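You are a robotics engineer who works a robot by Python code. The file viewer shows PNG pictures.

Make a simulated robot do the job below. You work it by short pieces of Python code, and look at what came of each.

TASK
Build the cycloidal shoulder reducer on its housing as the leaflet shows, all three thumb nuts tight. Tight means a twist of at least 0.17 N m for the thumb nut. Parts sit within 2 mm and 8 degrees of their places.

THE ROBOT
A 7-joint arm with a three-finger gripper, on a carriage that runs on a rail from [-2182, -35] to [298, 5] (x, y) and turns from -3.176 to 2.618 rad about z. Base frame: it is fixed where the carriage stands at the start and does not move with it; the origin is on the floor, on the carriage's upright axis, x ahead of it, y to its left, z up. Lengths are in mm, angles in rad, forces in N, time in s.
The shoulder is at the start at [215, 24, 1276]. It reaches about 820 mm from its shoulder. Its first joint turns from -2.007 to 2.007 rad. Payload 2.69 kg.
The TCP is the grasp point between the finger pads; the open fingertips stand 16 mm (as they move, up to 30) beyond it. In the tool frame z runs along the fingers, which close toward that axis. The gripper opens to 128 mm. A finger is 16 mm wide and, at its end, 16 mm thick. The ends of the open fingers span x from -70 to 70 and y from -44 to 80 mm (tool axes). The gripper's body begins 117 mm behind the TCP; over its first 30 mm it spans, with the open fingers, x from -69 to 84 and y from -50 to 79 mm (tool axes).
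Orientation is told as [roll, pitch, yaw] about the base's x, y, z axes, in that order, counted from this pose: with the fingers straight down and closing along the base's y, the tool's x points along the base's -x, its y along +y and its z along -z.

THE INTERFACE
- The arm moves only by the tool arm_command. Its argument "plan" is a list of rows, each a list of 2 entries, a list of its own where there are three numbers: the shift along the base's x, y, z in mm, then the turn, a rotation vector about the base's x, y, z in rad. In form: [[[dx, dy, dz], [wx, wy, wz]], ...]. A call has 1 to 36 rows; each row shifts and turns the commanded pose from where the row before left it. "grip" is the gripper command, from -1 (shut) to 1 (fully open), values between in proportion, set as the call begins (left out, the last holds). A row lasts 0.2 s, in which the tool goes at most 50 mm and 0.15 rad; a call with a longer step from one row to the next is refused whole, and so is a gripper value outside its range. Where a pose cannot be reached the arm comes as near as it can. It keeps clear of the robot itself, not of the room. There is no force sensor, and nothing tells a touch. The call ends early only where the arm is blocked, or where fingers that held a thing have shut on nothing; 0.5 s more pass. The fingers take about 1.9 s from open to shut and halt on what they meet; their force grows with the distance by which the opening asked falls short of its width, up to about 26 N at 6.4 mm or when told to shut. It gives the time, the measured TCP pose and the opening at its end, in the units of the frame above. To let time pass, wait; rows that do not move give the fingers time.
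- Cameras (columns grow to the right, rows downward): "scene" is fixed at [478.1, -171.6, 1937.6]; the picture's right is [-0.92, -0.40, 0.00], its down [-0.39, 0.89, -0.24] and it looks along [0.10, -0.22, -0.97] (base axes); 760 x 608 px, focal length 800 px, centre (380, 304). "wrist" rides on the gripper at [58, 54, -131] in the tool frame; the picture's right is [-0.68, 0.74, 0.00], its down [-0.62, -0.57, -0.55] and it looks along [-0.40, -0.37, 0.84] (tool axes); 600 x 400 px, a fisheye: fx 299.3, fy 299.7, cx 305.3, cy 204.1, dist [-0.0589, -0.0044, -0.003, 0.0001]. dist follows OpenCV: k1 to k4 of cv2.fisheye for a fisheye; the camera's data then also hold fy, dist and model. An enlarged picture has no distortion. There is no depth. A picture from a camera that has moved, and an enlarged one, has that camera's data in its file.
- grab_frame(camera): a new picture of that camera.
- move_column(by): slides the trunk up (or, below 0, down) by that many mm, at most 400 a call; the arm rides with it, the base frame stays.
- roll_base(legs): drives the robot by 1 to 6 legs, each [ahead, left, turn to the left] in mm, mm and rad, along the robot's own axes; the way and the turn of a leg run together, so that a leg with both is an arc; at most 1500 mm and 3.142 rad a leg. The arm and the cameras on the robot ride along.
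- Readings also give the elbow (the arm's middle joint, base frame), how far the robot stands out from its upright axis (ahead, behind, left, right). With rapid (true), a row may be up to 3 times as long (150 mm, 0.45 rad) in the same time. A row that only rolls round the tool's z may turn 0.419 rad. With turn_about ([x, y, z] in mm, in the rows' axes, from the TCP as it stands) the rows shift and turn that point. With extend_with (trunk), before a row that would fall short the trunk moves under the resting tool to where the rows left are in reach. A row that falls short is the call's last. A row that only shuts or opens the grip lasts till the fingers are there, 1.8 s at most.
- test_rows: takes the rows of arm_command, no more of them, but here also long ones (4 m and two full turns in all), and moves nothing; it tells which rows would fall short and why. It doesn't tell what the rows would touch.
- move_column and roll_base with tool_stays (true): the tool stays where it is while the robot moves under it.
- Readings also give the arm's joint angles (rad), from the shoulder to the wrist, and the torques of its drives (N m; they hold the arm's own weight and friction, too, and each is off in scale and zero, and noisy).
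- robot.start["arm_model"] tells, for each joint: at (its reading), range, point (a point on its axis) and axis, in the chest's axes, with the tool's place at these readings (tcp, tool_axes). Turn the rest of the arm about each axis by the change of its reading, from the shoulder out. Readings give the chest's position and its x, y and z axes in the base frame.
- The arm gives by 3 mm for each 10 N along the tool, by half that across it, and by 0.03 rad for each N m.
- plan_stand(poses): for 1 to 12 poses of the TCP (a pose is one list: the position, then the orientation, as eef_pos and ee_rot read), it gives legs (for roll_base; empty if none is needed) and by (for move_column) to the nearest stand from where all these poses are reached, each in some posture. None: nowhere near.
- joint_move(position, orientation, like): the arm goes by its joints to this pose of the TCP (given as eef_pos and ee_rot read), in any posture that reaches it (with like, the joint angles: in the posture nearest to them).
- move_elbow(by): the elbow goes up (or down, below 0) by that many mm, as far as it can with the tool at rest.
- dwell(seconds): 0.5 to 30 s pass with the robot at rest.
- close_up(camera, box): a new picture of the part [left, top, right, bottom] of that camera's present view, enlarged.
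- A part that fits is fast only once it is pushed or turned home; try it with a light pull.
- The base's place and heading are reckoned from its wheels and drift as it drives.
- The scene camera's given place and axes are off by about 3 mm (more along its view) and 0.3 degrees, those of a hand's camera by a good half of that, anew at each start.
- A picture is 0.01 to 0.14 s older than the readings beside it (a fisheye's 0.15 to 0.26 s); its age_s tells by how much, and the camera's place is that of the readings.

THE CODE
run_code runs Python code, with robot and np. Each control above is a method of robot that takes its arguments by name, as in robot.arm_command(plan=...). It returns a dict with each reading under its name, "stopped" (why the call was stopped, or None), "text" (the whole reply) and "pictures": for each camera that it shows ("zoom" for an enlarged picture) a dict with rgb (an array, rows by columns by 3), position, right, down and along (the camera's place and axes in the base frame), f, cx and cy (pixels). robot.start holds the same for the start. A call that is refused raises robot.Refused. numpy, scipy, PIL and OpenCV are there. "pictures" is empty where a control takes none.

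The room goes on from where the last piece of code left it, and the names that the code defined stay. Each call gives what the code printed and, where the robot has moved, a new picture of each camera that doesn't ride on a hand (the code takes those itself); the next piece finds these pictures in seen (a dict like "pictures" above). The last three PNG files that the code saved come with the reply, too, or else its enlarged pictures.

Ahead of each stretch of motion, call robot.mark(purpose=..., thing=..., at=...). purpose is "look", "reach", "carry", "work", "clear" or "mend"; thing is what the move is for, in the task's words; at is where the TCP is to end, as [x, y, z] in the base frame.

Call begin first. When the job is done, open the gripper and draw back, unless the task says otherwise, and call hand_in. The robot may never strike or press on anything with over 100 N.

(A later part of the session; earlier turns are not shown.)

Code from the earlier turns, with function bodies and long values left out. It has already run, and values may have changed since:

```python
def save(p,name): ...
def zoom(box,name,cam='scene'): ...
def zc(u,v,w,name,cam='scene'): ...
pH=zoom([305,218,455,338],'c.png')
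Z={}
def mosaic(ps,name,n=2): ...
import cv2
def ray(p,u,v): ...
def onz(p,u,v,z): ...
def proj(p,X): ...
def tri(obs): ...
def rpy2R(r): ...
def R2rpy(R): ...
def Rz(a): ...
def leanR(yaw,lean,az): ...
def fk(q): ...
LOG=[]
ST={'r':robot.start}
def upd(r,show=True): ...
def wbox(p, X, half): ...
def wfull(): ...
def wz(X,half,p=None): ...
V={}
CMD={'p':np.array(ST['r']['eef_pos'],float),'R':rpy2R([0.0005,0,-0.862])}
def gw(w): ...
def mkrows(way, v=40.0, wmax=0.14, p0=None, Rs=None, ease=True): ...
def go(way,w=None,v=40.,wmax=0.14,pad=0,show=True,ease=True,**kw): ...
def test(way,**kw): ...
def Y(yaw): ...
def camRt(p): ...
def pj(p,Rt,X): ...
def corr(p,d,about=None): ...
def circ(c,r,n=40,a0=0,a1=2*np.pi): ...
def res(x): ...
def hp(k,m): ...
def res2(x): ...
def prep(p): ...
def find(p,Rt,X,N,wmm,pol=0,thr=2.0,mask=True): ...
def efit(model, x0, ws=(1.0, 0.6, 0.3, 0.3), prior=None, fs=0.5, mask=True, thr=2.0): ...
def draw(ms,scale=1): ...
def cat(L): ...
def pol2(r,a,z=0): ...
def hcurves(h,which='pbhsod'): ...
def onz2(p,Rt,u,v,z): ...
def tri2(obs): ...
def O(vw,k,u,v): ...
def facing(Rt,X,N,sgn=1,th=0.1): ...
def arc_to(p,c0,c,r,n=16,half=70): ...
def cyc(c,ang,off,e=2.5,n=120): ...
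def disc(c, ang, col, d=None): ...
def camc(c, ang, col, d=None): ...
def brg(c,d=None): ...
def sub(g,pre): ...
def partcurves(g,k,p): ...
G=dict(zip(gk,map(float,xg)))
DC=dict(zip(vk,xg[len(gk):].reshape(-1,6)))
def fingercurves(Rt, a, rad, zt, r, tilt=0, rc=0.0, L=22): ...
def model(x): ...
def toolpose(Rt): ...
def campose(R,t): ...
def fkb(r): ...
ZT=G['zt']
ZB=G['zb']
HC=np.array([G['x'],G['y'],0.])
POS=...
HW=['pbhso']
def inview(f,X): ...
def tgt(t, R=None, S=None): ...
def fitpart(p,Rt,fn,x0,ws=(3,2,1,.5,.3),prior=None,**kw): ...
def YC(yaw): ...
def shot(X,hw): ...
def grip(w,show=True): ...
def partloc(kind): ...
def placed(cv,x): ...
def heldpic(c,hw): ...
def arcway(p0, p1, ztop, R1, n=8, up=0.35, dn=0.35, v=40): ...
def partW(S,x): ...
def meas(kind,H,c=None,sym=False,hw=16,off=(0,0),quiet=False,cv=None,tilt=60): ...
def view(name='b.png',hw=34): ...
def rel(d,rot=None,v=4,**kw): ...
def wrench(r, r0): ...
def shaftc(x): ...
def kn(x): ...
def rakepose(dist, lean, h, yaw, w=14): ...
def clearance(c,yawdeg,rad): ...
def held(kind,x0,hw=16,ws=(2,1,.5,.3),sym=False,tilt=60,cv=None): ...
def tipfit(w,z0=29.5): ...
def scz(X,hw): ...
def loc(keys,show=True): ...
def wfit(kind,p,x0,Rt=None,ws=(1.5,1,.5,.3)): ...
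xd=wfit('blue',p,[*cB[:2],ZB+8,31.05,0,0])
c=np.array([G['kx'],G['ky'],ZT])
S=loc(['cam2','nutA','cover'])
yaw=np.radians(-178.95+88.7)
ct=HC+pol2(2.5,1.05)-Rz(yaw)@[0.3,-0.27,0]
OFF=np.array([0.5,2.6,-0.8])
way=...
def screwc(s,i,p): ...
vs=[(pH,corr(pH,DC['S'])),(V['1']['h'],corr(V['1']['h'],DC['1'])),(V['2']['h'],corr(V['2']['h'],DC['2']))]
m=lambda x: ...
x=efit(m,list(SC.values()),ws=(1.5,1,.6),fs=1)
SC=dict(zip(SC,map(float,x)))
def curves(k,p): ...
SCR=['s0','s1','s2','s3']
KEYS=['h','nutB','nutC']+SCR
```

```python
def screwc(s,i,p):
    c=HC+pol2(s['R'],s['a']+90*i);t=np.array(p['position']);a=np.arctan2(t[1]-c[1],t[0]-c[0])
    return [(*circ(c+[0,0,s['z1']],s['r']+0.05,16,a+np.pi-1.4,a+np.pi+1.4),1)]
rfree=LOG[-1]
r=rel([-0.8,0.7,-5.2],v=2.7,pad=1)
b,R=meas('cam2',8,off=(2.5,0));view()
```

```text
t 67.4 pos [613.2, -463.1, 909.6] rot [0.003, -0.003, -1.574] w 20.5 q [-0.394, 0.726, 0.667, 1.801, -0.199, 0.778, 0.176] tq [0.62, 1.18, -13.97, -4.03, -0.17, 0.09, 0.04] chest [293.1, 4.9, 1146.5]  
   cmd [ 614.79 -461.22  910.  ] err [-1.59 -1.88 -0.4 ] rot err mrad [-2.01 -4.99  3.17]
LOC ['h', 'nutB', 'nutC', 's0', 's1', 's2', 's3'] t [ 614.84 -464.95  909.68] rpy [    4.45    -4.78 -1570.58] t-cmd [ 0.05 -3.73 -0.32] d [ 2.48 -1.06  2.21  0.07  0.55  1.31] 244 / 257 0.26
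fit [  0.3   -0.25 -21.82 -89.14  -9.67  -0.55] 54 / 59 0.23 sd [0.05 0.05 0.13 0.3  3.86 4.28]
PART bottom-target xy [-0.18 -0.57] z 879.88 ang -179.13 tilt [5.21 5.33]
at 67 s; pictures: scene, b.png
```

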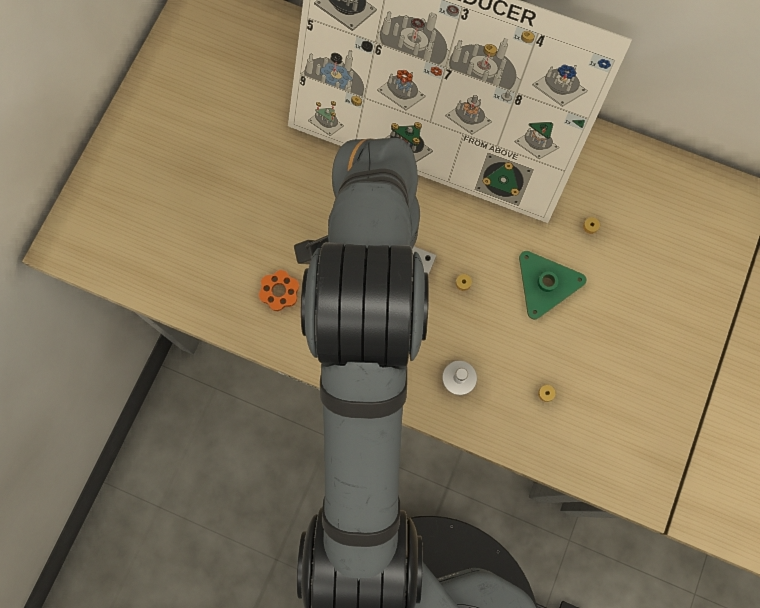

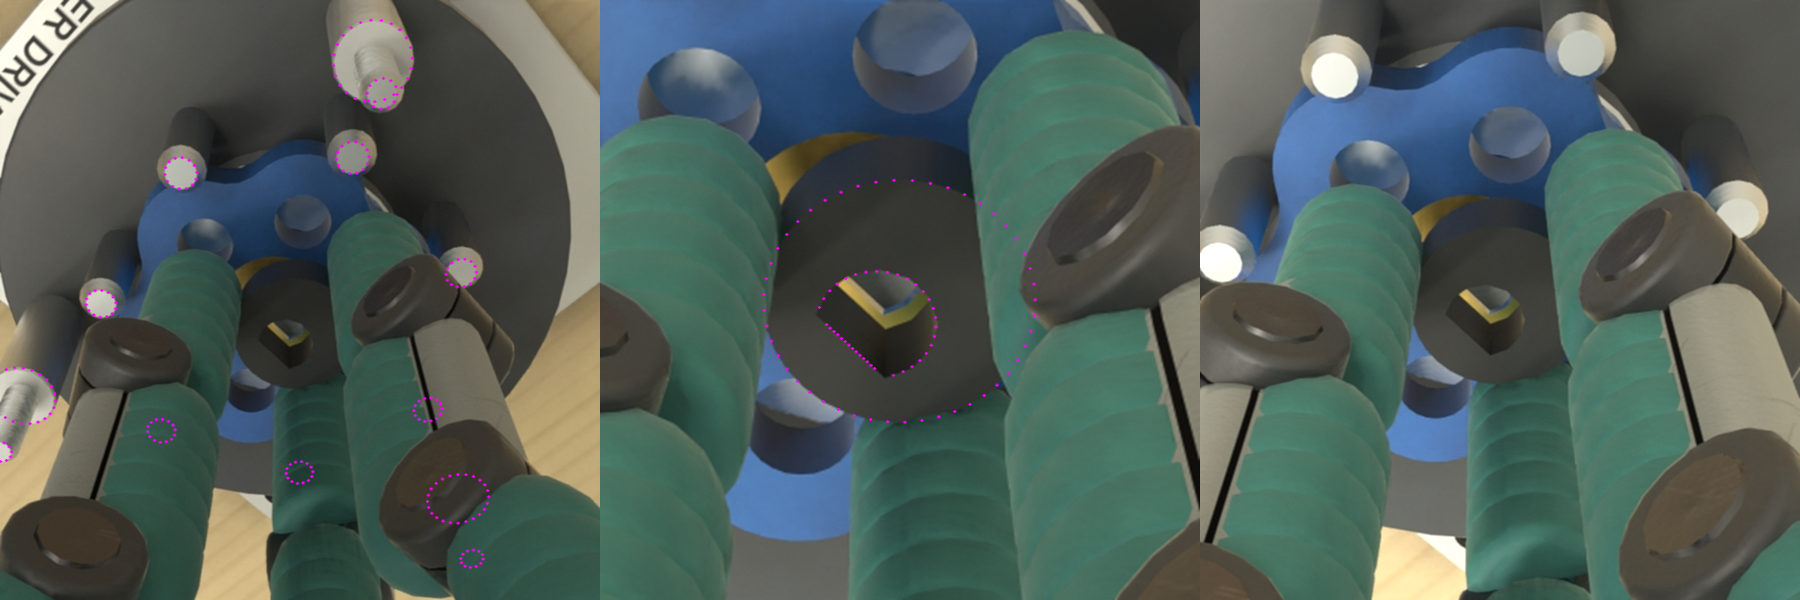

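```python
r=go([(CMD['p']+[0.3,0.2,-1],None,1.2),(CMD['p']+[0.3,0.0,-7.2],None,2)])
print(wrench(r,rfree))
b,R=meas('cam2',8,off=(2.5,0));view()
```

```text
t 68.5 pos [614.6, -463.9, 904.0] rot [0.002, -0.001, -1.574] w 20.5 q [-0.396, 0.726, 0.682, 1.799, -0.197, 0.763, 0.183] tq [0.47, -0.08, -13.1, -3.31, 0.15, 0.18, 0.01] chest [292.7, 4.9, 1146.5]  
   cmd [ 615.09 -461.22  902.8 ] err [-0.49 -2.68  1.2 ] rot err mrad [-0.01 -3.99  3.16]
[-0.54 -1.37  2.04]
LOC ['h', 'nutB', 'nutC', 's0', 's1', 's2', 's3'] t [ 614.8  -464.23  903.83] rpy [    5.2     -6.59 -1570.93] t-cmd [-0.29 -3.01  1.03] d [ 2.56 -0.12  1.19 -3.19 -1.97  1.99] 231 / 247 0.25
fit [  0.33  -0.29 -21.89 -88.95  -7.1   -5.95] 47 / 57 0.22 sd [0.05 0.05 0.13 0.31 4.14 4.49]
PART bottom-target xy [-0.21  0.02] z 873.95 ang -178.96 tilt [ 1.9  12.54]
at 69 s; pictures: scene, b.png
```

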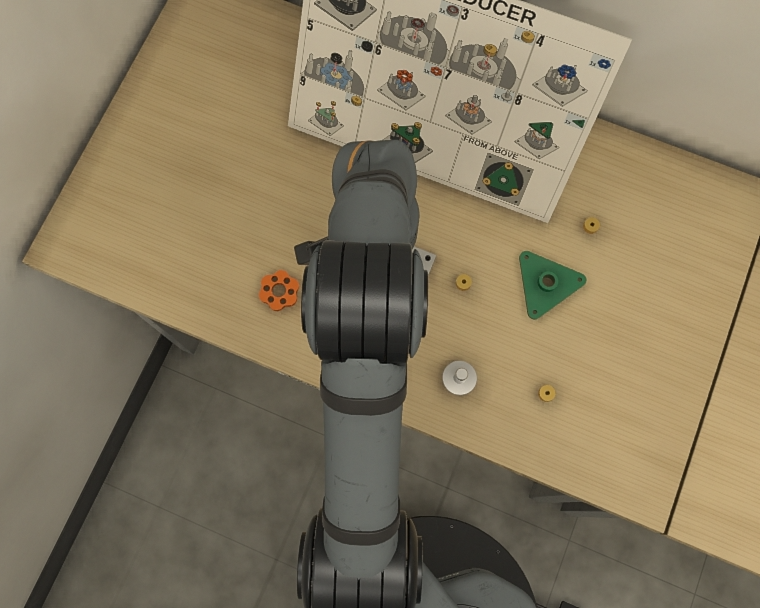

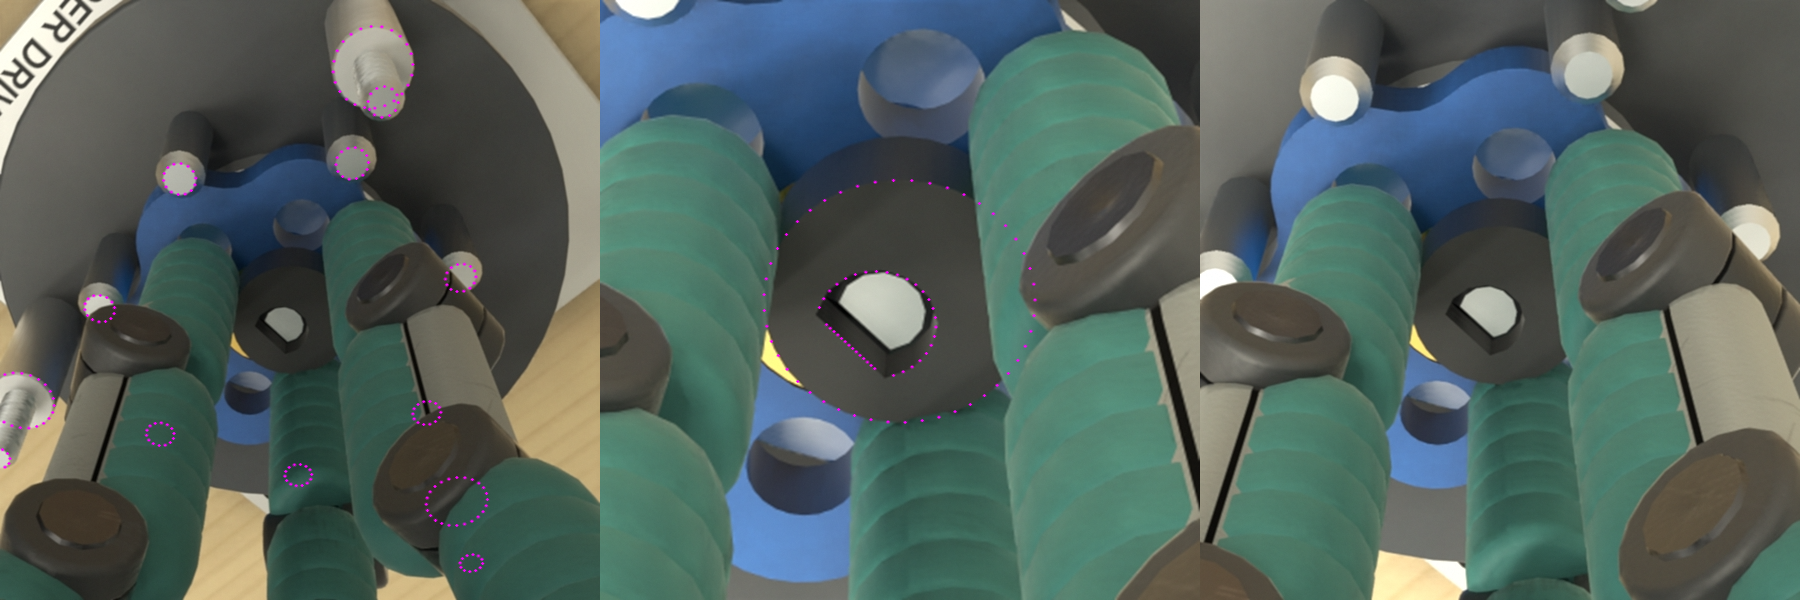

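```python
robot.mark(purpose='work',thing='black cam',at=[float(ct[0]),float(ct[1]),902.5])
r=rel([0,-0.3,-2.4],v=1.5)
print(wrench(r,rfree))
b,R=meas('cam2',8,off=(2.5,0));view('a.png')
if b[2]<ZB+8.4:
    robot.mark(purpose='clear',thing='black cam',at=[615,-464,930])
    r=rel([0,0,1.3],w=24.5,pad=1)
    S=loc(KEYS);p=shot(HC+[2,0,ZB+16],16);xk=wfit('cam2',p,[*(HC+pol2(2.5,1.05,ZB+16)),181,0,0],ws=(1,.5,.3));mosaic(draw(fitpart.ms)+[p],'b.png')
```

```text
t 69.1 pos [614.6, -463.9, 904.0] rot [0.005, -0.003, -1.574] w 20.5 q [-0.394, 0.726, 0.684, 1.799, -0.192, 0.761, 0.18] tq [2.34, 0.71, -11.23, -2.51, -0.34, 0.07, -0.05] chest [292.5, 5.4, 1146.1]  
   cmd [ 615.09 -461.52  900.4 ] err [-0.49 -2.38  3.6 ] rot err mrad [-2.02 -6.99  3.17]
[ 2.1  -0.41  6.76]
LOC ['h', 'nutB', 'nutC', 's0', 's1', 's2', 's3'] t [ 614.79 -464.24  902.13] rpy [    4.79    -5.47 -1570.65] t-cmd [-0.3  -2.72  1.73] d [ 2.59  0.24 -0.47 -3.32  1.31  1.62] 225 / 245 0.27
fit [  0.33  -0.3  -21.89 -89.2   -7.42  -5.05] 52 / 57 0.16 sd [0.05 0.05 0.13 0.31 4.06 4.28]
PART bottom-target xy [-0.24  0.06] z 872.25 ang -179.19 tilt [ 2.63 10.52]
t 69.8 pos [614.5, -464.0, 904.0] rot [-0.001, -0.005, -1.582] w 23.5 q [-0.396, 0.726, 0.684, 1.798, -0.199, 0.764, 0.192] tq [0.8, 0.47, -11.57, -3.2, -0.13, 0.1, 0.06] chest [292.6, 5.1, 1146.0]  
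   cmd [ 615.09 -461.52  901.7 ] err [-0.59 -2.48  2.3 ] rot err mrad [-4.   -0.96 -4.84]
LOC ['h', 'nutB', 'nutC', 's0', 's1', 's2', 's3'] t [ 614.71 -464.36  902.2 ] rpy [    0.51    -6.07 -1578.36] t-cmd [-0.38 -2.85  0.5 ] d [ 1.54 -1.84 -0.67 -1.96  1.58  0.15] 214 / 228 0.24
fit [ 614.65 -464.96  880.36  179.62   -8.69    3.54] 59 / 63 0.19 sd [0.1  0.1  0.27 0.3  5.1  3.99]
  rel housing [ 2.33 -0.1  15.61]
at 70 s; pictures: scene, a.png, b.png
```

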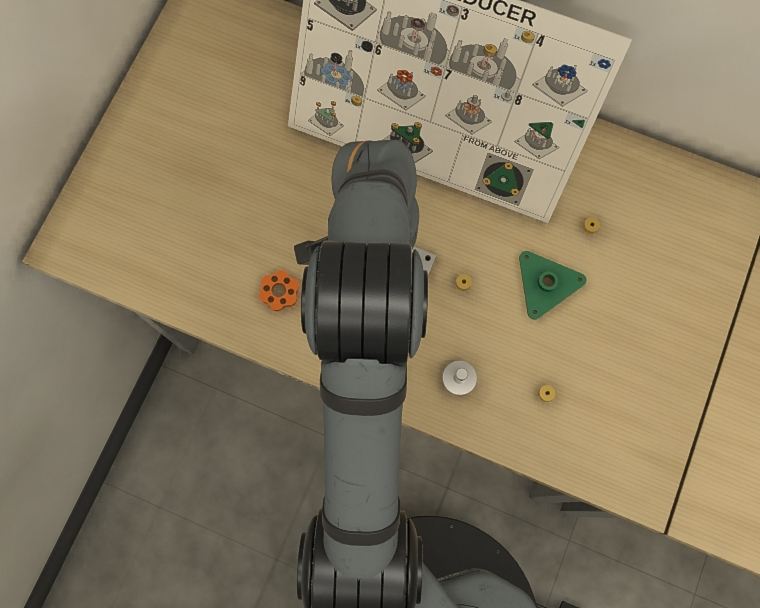

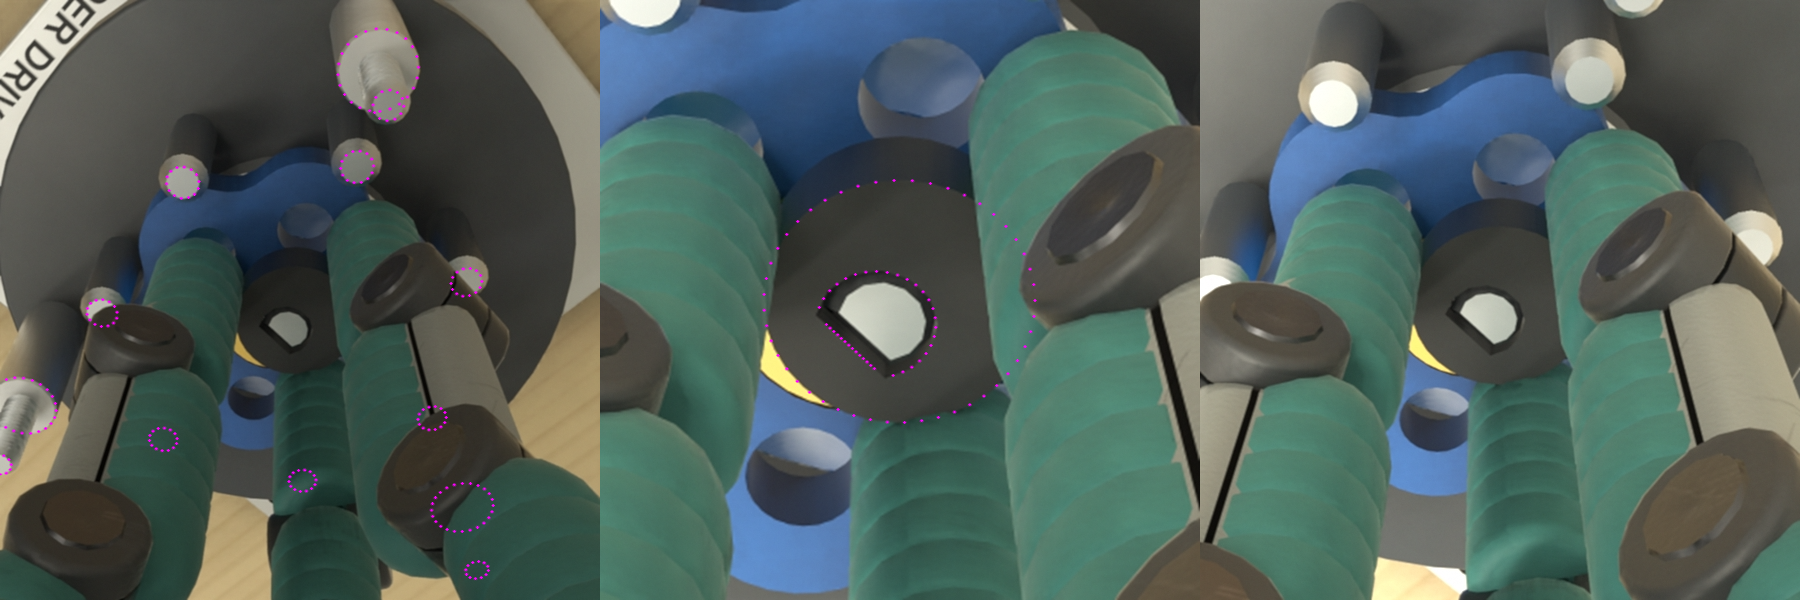

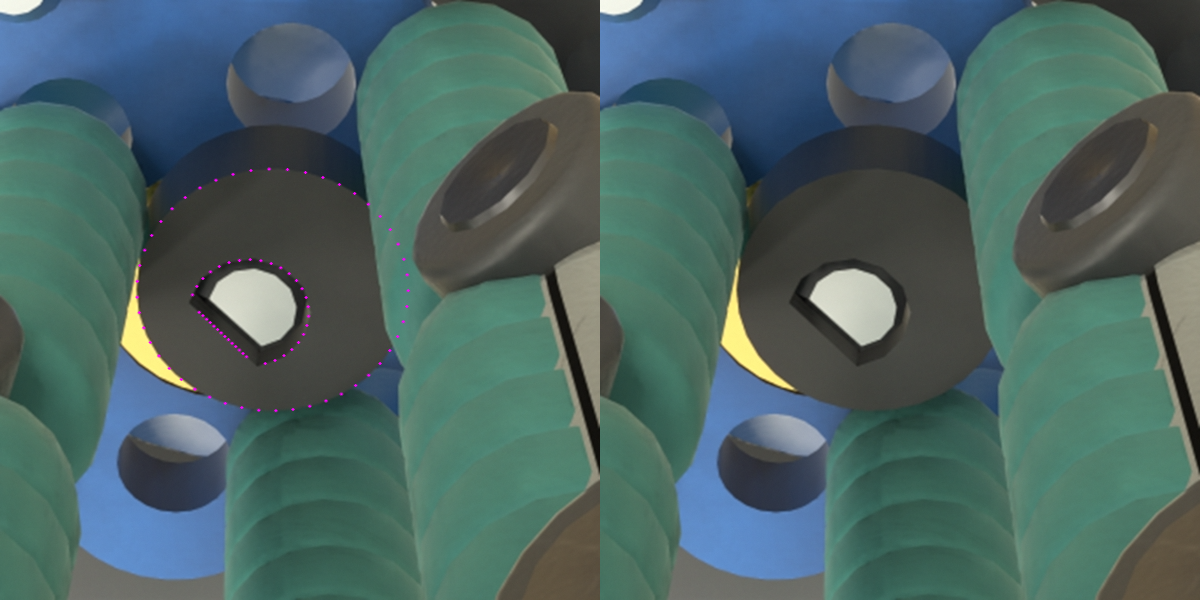

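```python
rel([0,0,26],v=12,show=False)
c=np.array([G['ox'],G['oy'],ZT]);yg=np.radians(G['oa']-60)
robot.mark(purpose='reach',thing='orange disc',at=[float(c[0]),float(c[1]),ZT+33])
o=np.array([0,2.4,-0.5])
way=[([617,-460,952],YC(-1.53),28),([660,-435,958],YC(-1.05)),([722,-397,920],YC(-0.42)),(c+[0,0,66]+o,YC(yg),25),(c+[0,0,44]+o,None,10)]
test(way)
r=go(way,w=70,v=40)
S=loc(['orange','h']+SCR);print(S['t']-c)
ps_,RtS=scz(HC+[0,0,ZB+12],36)
save(S['f'],'a.png');mosaic(draw(S['ms'])[:1]+[cv2.resize(ps_['rgb'],(750,600))],'b.png',2)
```

```text
every row is in reach
t 74.2 pos [736.0, -388.8, 862.8] rot [0.002, 0.0, -0.252] w 70.4 q [-0.408, 0.363, 0.794, 1.789, -0.166, 0.649, -0.731] tq [1.14, 0.84, -14.63, -3.6, -0.11, -0.13, -0.04] chest [292.9, 5.0, 1146.0]  
   cmd [ 736.14 -386.61  861.21] err [-0.14 -2.19  1.59] rot err mrad [ 2.94 -2.5   2.33]
LOC ['orange', 'h', 's0', 's1', 's2', 's3'] t [ 736.48 -389.28  861.08] rpy [   3.6    -0.08 -249.4 ] t-cmd [ 0.33 -2.67 -0.13] d [-0.24 -1.32  0.14  1.37 -1.75  2.19] 402 / 426 0.19
[ 0.33 -0.27 43.37]
at 74 s; pictures: scene, a.png, b.png
```

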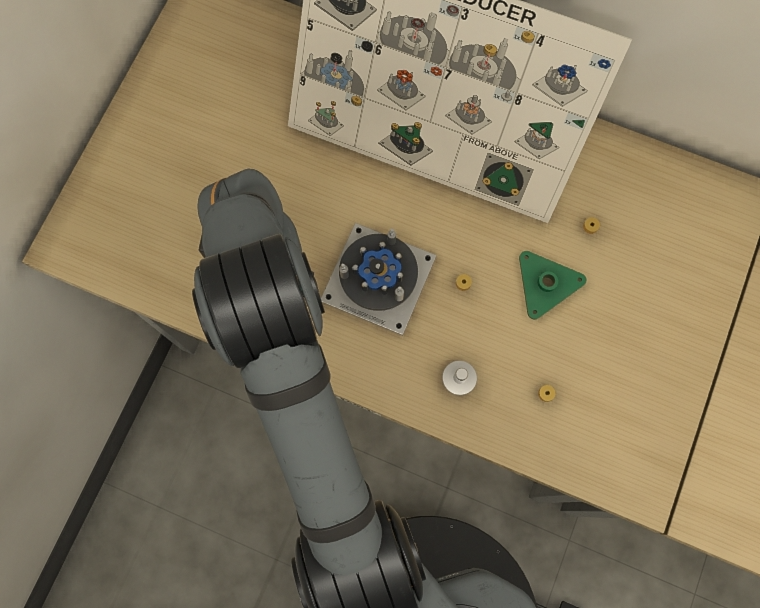

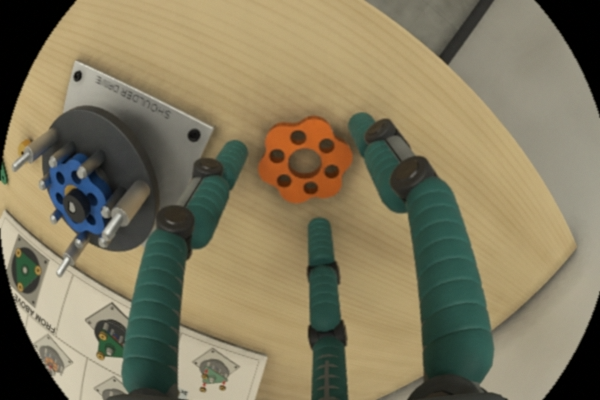

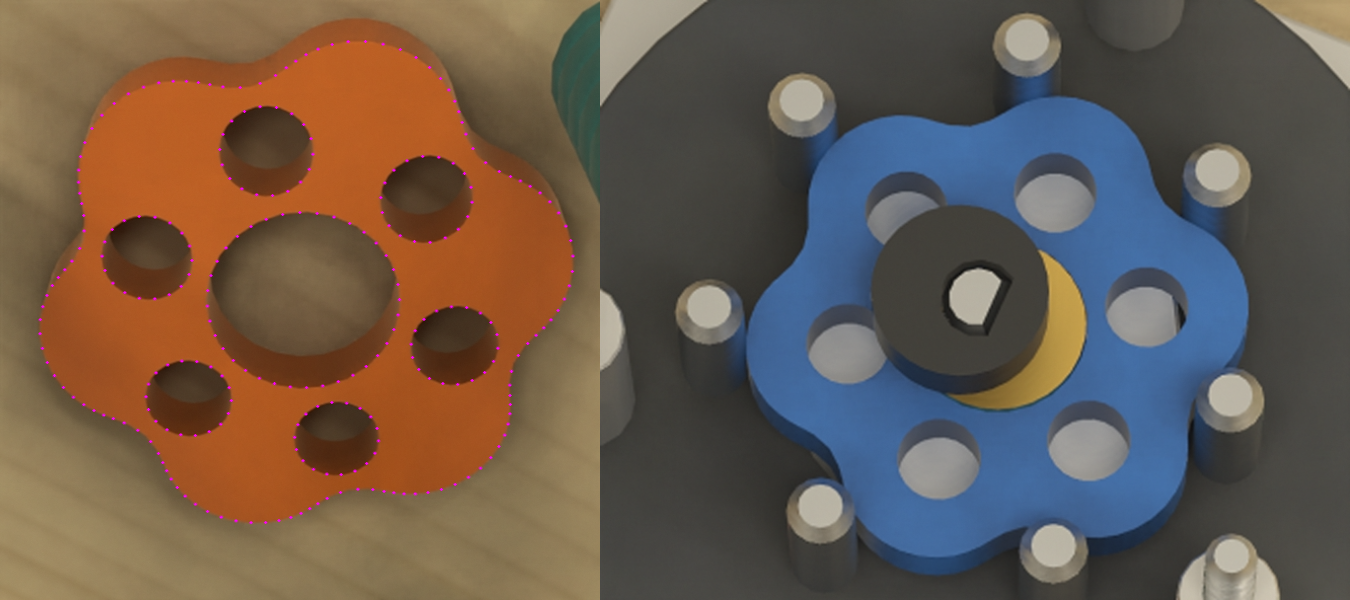

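```python
xk2=fitpart(ps_,RtS,lambda x:camc([x[0],x[1],ZB+15.7],x[2],'cam2',sub(G,'c_')),[*(HC+pol2(2.4,1))[:2],181],ws=(1,.5,.3));print(xk2[:2]-HC[:2])
rel([-0.3,0.3,-9.2],pad=1)
S=loc(['orange','h']+SCR);print(S['t']-c)
if 32.3<S['t'][2]-ZT<34.8:
    r=grip(45.5)
    hd=held('orange',[0.2,-0.15,ZT+8-S['t'][2],60,0,0],hw=33)
    mosaic(draw(fitpart.ms),'b.png',1)
```

```text
fit [ 614.85 -464.69  180.31] 80 / 80 0.11 sd [0.01 0.01 0.37]
[2.53 0.17]
t 75.2 pos [735.6, -388.9, 853.3] rot [0.002, 0.0, -0.254] w 70.4 q [-0.408, 0.365, 0.822, 1.789, -0.157, 0.618, -0.724] tq [0.78, 1.1, -15.05, -3.54, -0.15, -0.15, 0.02] chest [293.3, 4.0, 1145.1]  
   cmd [ 735.84 -386.31  852.01] err [-0.24 -2.59  1.29] rot err mrad [ 2.93 -2.5   0.33]
LOC ['orange', 'h', 's0', 's2', 's3'] t [ 736.09 -388.9   851.81] rpy [   3.65   -0.93 -249.62] t-cmd [ 0.24 -2.59 -0.2 ] d [-0.92 -1.9   1.22  0.68 -3.8   3.02] 356 / 375 0.2
[-0.06  0.11 34.1 ]
t 76.5 pos [735.5, -388.8, 853.4] rot [0.002, 0.0, -0.254] w 50.3 q [-0.408, 0.365, 0.822, 1.789, -0.155, 0.618, -0.724] tq [1.44, 0.64, -14.69, -4.07, -0.16, -0.04, 0.01] chest [293.3, 4.0, 1145.1]  
fit [  0.16  -0.16 -25.05  59.83  -4.06   1.68] 224 / 226 0.12 sd [0.02 0.02 0.06 0.02 1.02 1.02]
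at 77 s; pictures: scene, b.png
```

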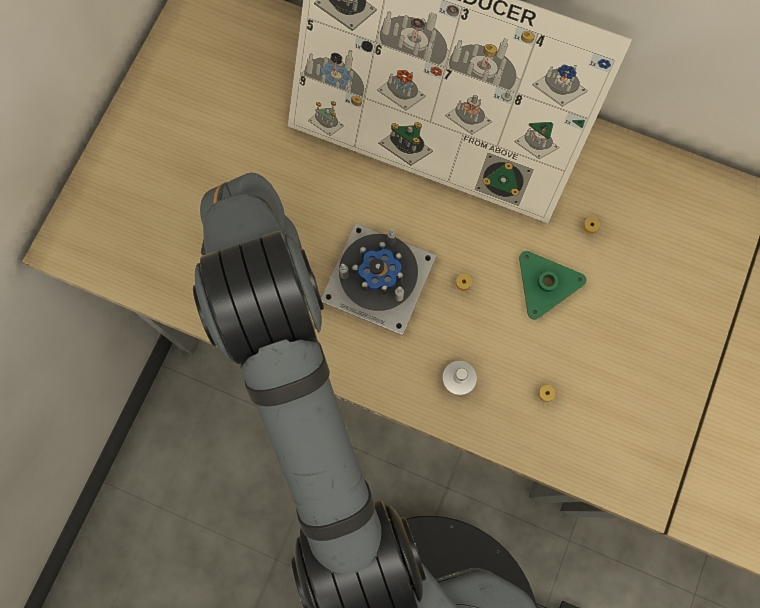

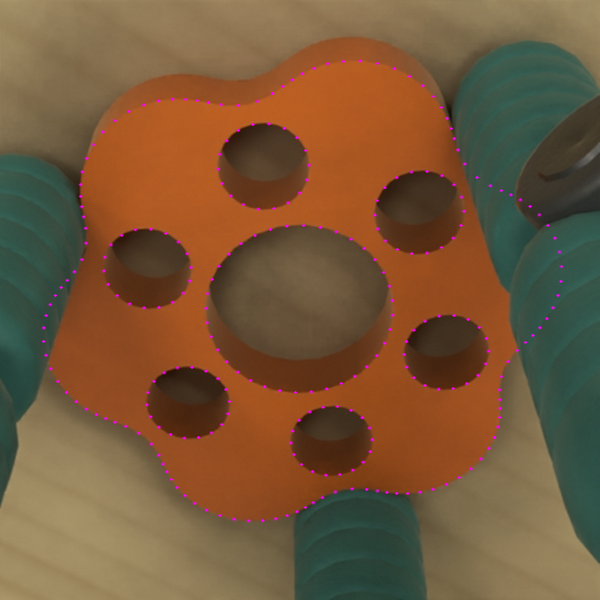

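```python
yaw=np.radians(61.05-59.83-0.15);cO=HC+[2.47,0.08,0];ct=cO-Rz(yaw)@[hd[0],hd[1],0]
robot.mark(purpose='carry',thing='orange disc',at=[float(ct[0]),float(ct[1]),912.0])
OFF=np.array([0.0,2.8,0])
way=[([735,-387,885],None),([715,-400,938],YC(-0.2)),([670,-428,960],YC(-0.1)),([624,-457,955],YC(yaw)),(ct+[0,0,942]+OFF,YC(yaw),20),(ct+[0,0,923]+OFF,None,9)]
r=go(way,v=35,pad=1)
KEYS=['h','nutA','cover']+SCR
b,R=meas('orange',8,c=cO,hw=33);view(hw=45);save(ST['S']['f'],'a.png')
```

```text
t 79.0 pos [613.8, -464.9, 925.4] rot [-0.003, 0.003, 0.01] w 50.3 q [-0.178, 0.429, 0.59, 1.88, -0.206, 0.782, -1.325] tq [1.23, 0.38, -12.95, -3.88, -0.09, -0.01, -0.02] chest [293.3, 4.0, 1144.6]  
   cmd [ 614.62 -461.82  923.  ] err [-0.82 -3.08  2.4 ] rot err mrad [-2.05  0.96 -6.67]
LOC ['h', 'nutA', 's0', 's1', 's2', 's3'] t [ 614.49 -465.09  922.33] rpy [ 0.23 -0.98 14.31] t-cmd [-0.13 -3.27 -0.67] d [-1.36 -0.83 -0.95  1.29 -1.49  0.47] 162 / 184 0.22
fit [  0.16  -0.17 -24.99  59.83  -3.85   1.89] 215 / 220 0.1 sd [0.02 0.02 0.06 0.02 1.07 1.1 ]
PART bottom-target xy [-0.12 -0.5 ] z 889.34 ang 60.65 tilt [0.86 3.63]
at 79 s; pictures: scene, b.png, a.png
```

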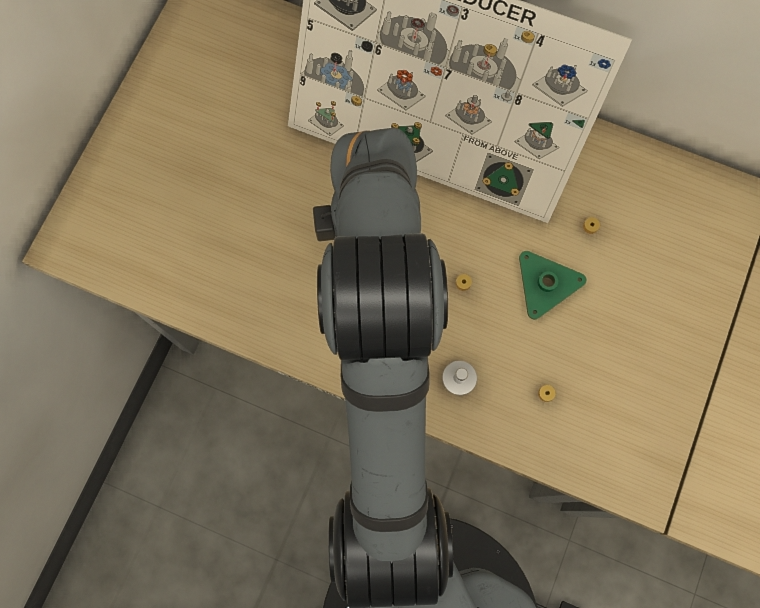

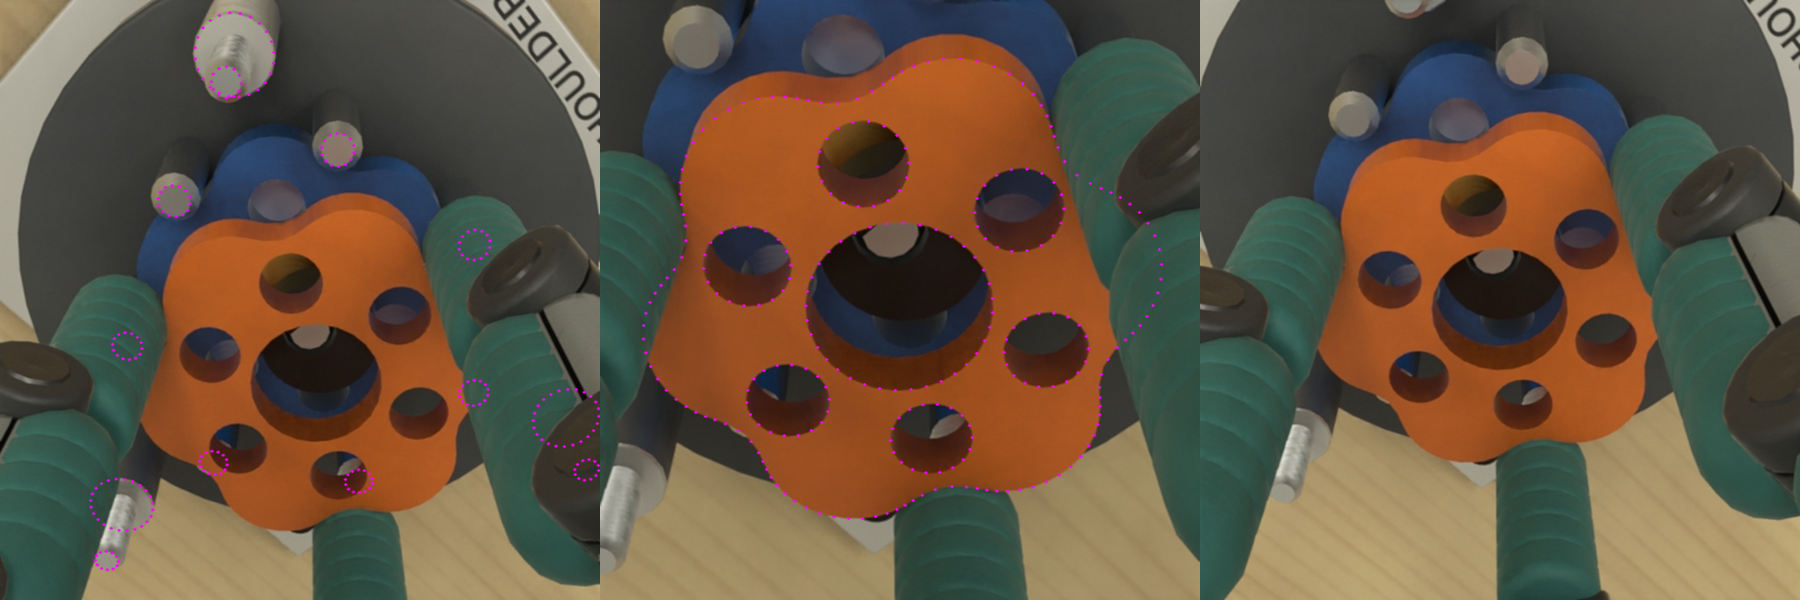

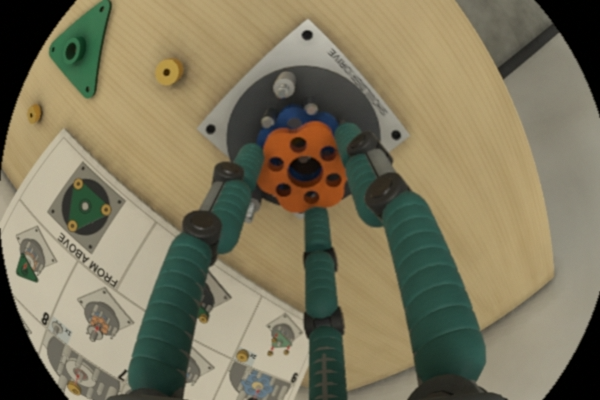

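```python
rfree=LOG[-1]
r=rel([0.1,0.4,-7.9],rot=[0,0,0.006],v=2.7,pad=1)
print(wrench(r,rfree))
b,R=meas('orange',8,c=cO,hw=33);view(hw=45)
```

```text
t 80.1 pos [615.5, -464.5, 915.3] rot [-0.002, 0.001, 0.018] w 50.3 q [-0.182, 0.431, 0.609, 1.885, -0.199, 0.752, -1.323] tq [1.09, 0.88, -13.82, -4.24, -0.13, -0.08, -0.13] chest [293.4, 4.0, 1144.6]  
   cmd [ 614.72 -461.42  915.1 ] err [ 0.78 -3.08  0.2 ] rot err mrad [-1.01 -1.04 -4.67]
[ 0.14  0.26 -2.04]
LOC ['h', 'nutA', 's0', 's1', 's2', 's3'] t [ 614.96 -465.18  914.84] rpy [-0.53 -1.45 22.68] t-cmd [ 0.23 -3.76 -0.26] d [-1.5  -1.73  0.9  -0.51 -2.58  2.02] 175 / 199 0.25
fit [  0.15  -0.17 -24.96  59.83  -3.57   1.74] 224 / 225 0.1 sd [0.02 0.02 0.06 0.02 1.01 1.  ]
PART bottom-target xy [ 0.35 -0.61] z 881.88 ang 61.13 tilt [0.2 4.1]
at 80 s; pictures: scene, b.png
```

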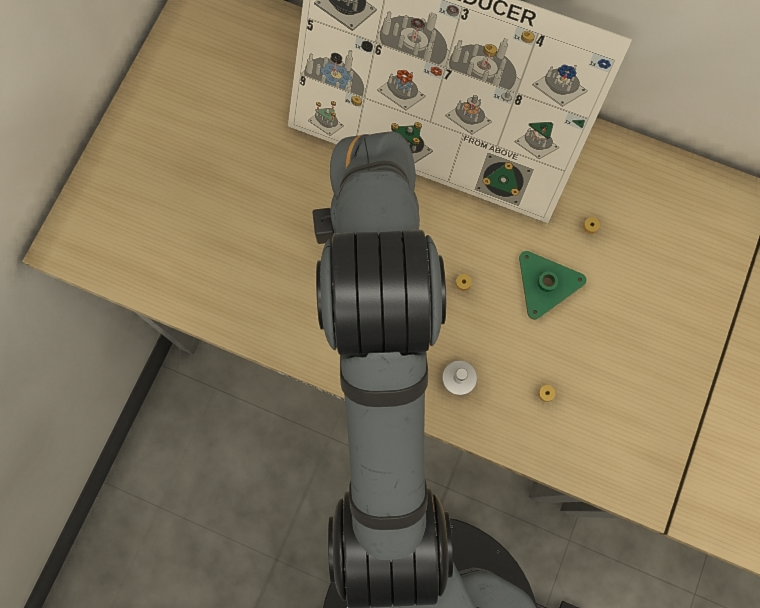

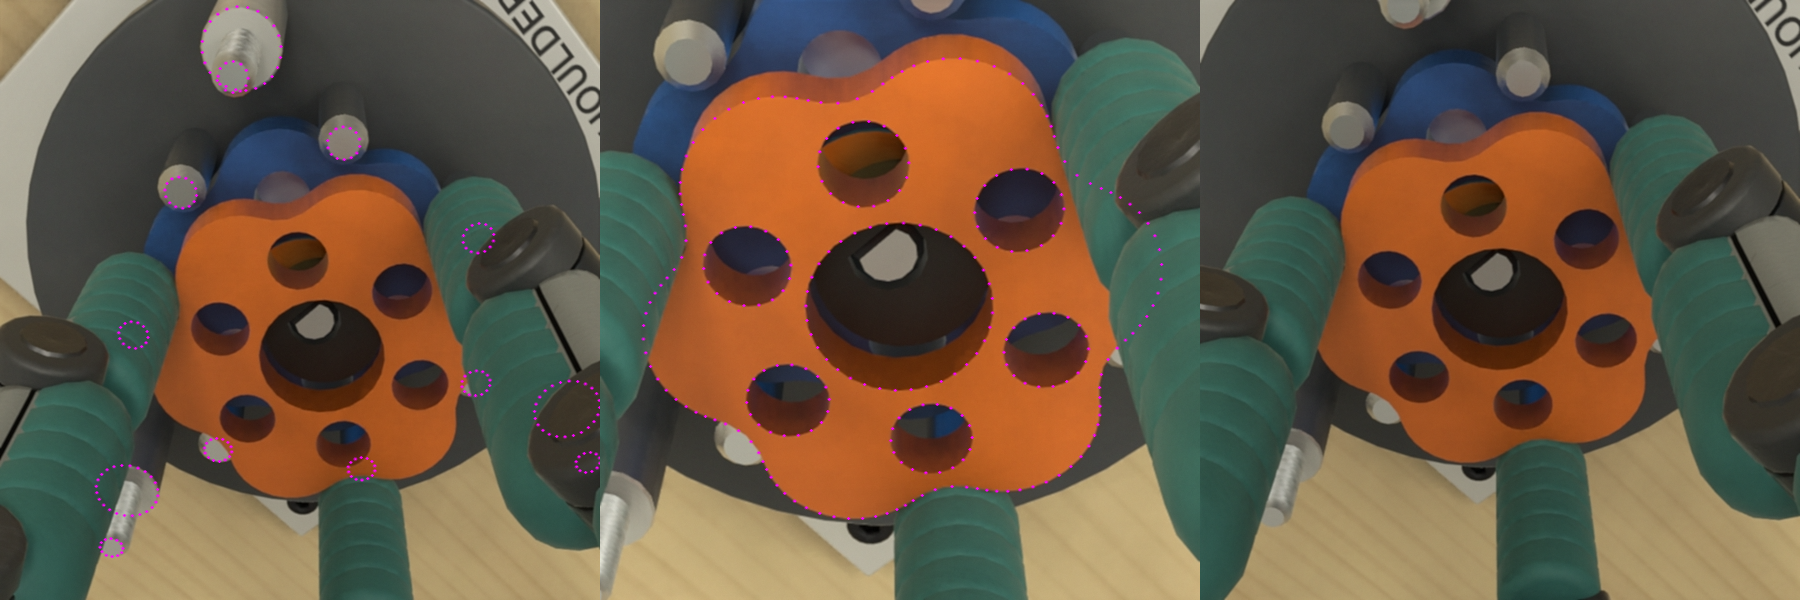

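```python
rfree=LOG[-1]
r=go([(CMD['p']+[-0.4,0.45,-0.7],None,0.6),(CMD['p']+[-0.4,0.35,-3.2],None,1.2)])
print(wrench(r,rfree))
b,R=meas('orange',8,c=cO,hw=33);view(hw=45)
```

```text
t 81.3 pos [614.0, -463.6, 914.1] rot [-0.002, 0.001, 0.018] w 50.3 q [-0.182, 0.433, 0.616, 1.888, -0.195, 0.742, -1.319] tq [0.19, -0.61, -11.04, -3.14, 0.31, 0.1, -0.12] chest [292.8, 4.2, 1144.7]  
   cmd [ 614.32 -461.07  911.9 ] err [-0.32 -2.53  2.2 ] rot err mrad [-1.01 -1.04 -4.67]
[-2.16 -1.22  7.08]
LOC ['h', 'nutA', 's0', 's1', 's2', 's3'] t [ 614.39 -464.06  911.78] rpy [-0.73 -0.78 21.73] t-cmd [ 0.07 -2.99 -0.12] d [-1.03 -1.53 -0.13 -0.03 -1.76  1.97] 183 / 197 0.27
fit [  0.15  -0.16 -24.97  59.84  -3.51   1.66] 228 / 228 0.1 sd [0.02 0.02 0.06 0.02 1.   0.99]
PART bottom-target xy [-0.23  0.51] z 878.82 ang 61.08 tilt [0.78 4.26]
at 81 s; pictures: scene, b.png
```

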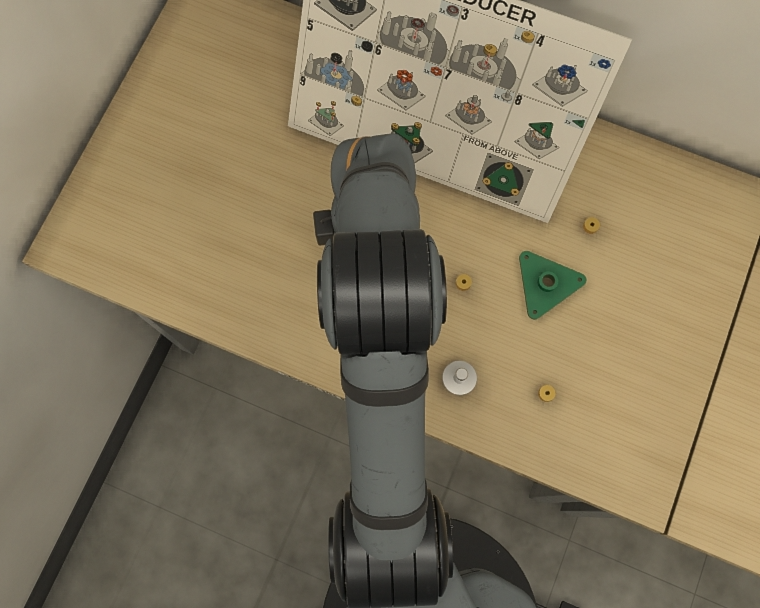

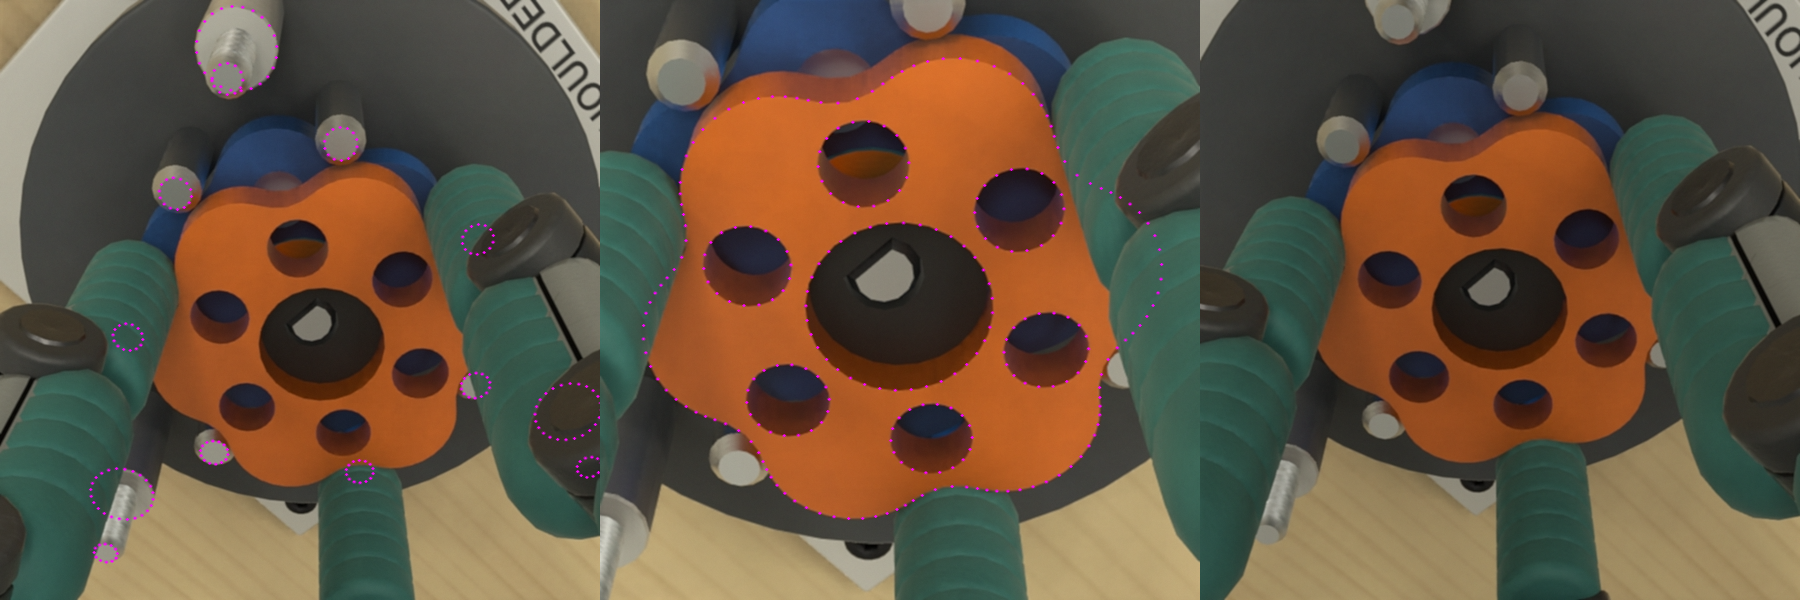

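```python
r=rel([0,-0.2,0.8],w=56,pad=1)
S=loc(KEYS);p=shot(cO+[0,0,ZB+16],34)
xo=wfit('orange',p,[*cO[:2],ZB+16.5,61.05,0,0],ws=(2,1.5,1,.5,.3));mosaic(draw(fitpart.ms)+[shot(cO+[0,0,ZB+16],15)],'b.png')
```

```text
t 82.5 pos [614.0, -463.2, 913.3] rot [0.0, -0.001, 0.018] w 56.7 q [-0.182, 0.433, 0.616, 1.89, -0.192, 0.74, -1.323] tq [0.88, 0.17, -11.86, -3.53, 0.07, -0.15, -0.06] chest [292.9, 4.3, 1144.7]  
   cmd [ 614.32 -461.27  912.7 ] err [-0.32 -1.93  0.6 ] rot err mrad [ 1.03 -3.   -4.67]
LOC ['h', 'nutA', 's0', 's1', 's2', 's3'] t [ 615.04 -463.34  911.4 ] rpy [ 0.39 -2.62 22.54] t-cmd [ 0.71 -2.07 -1.3 ] d [-1.07 -0.91  0.03 -1.51 -2.19  2.67] 190 / 213 0.21
fit [ 614.49 -464.5   880.88   60.88   -0.47   -0.12] 256 / 256 0.11 sd [0.02 0.02 0.05 0.02 0.95 0.96]
  rel housing [ 2.17  0.36 16.13]
at 83 s; pictures: scene, b.png
```

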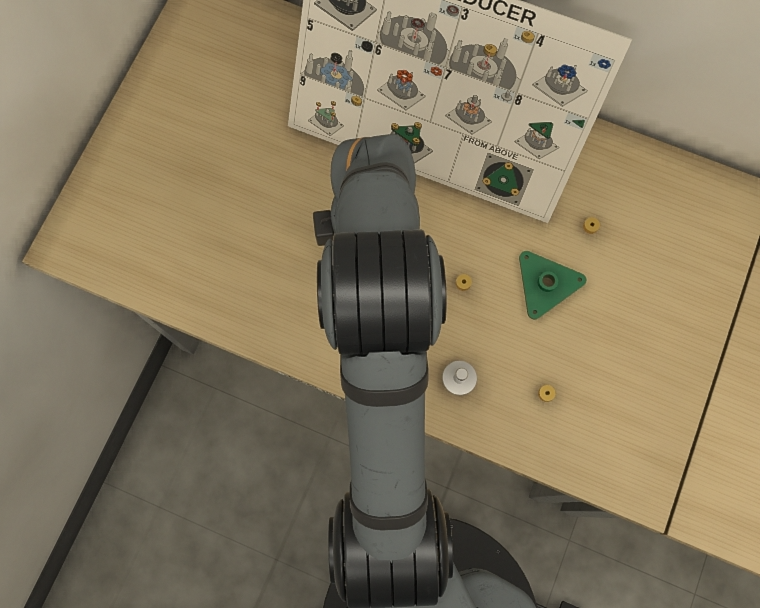

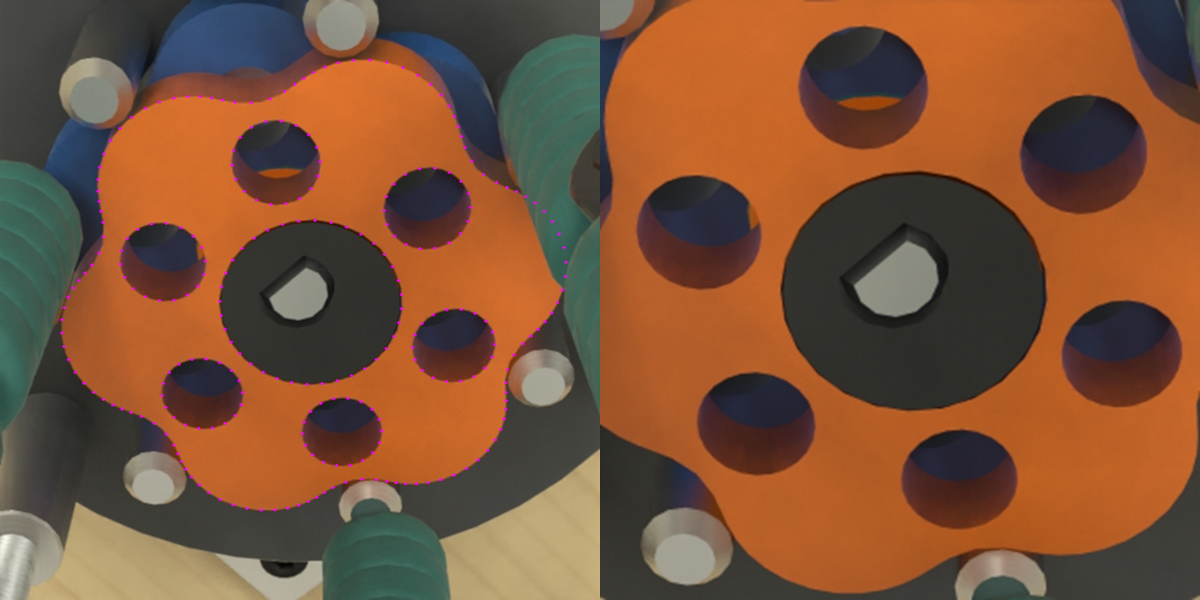

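```python
ov=[(Z['out'],corr(Z['out'],DC['S'])),(V['2']['out'],corr(V['2']['out'],DC['2'])),(V['3']['out'],corr(V['3']['out'],DC['3'])),(V['4']['out'],V['4']['Rt']),(V['5']['out'],V['5']['Rt'])]
for uv in [(437,207),(530,286)]:
    X=onz2(*ov[3],*uv,ZT+1.0);d=X[:2]-[448.7,-374.6];print(X,np.linalg.norm(d),np.degrees(np.arctan2(d[1],d[0])))
OP=dict(x=448.7,y=-374.6,zf=19.,rf=23.5,zs=51.,rs=7.6,a=30.,R=18.,rp=2.0,zb=15.5,rb=24.)
def vline(c,r,t,z0,z1,n=6):
    d=t[:2]-c[:2];b=np.arctan2(d[1],d[0]);o=[]
    for sg in(1,-1):
        bb=b+sg*np.arccos(r/np.linalg.norm(d));nn=np.array([np.cos(bb),np.sin(bb),0])
        o.append((np.array([[c[0],c[1],z] for z in np.linspace(z0,z1,n)])+r*nn,np.tile(np.r_[nn,0,0,1.],(n,1))))
    return cat(o)
def outc(o,p,Rt,pins=True):
    c=np.array([o['x'],o['y'],ZT]);L=[(*circ(c+[0,0,o['zf']],o['rf'],60),0),(*circ(c+[0,0,o['zs']],o['rs'],28),0)]
    if pins:
        L.append((*arc_to(p,[448.7,-374.6],c+[0,0,o['zb']],o['rb'],20,50),0))
        for i in range(6):
            if (id(p),i) in VIS: L.append((*vline(c+pol2(o['R'],o['a']+60*i),o['rp'],Rt[1],ZT+1.5,ZT+VIS[id(p),i]),0))
    return L
VIS={}
m=lambda x:[(p,Rt,*c) for p,Rt in ov for c in outc(dict(zip(OP,x)),p,Rt,False)]
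x=efit(m,list(OP.values()),ws=(1.5,1,.5,.3),fs=1,prior=lambda x:(x-list(OP.values()))/10);OP=dict(zip(OP,map(float,x)));print(OP,efit.info['inl'],efit.info['n'])
mosaic(draw(m(x))[1:],'b.png',2)
```

```text
[ 447.7  -357.7   818.71] 16.928513332390686 93.37052076670234
[ 463.18 -367.23  818.71] 16.25014076247915 26.963163667087677
{'x': 448.81907232325534, 'y': -374.9291966164279, 'zf': 19.753044604817028, 'rf': 23.639268579656864, 'zs': 50.94590904279974, 'rs': 7.421812770426408, 'a': 30.0, 'R': 18.0, 'rp': 2.0, 'zb': 15.5, 'rb': 24.0} 342 384
at 83 s; pictures: b.png
```

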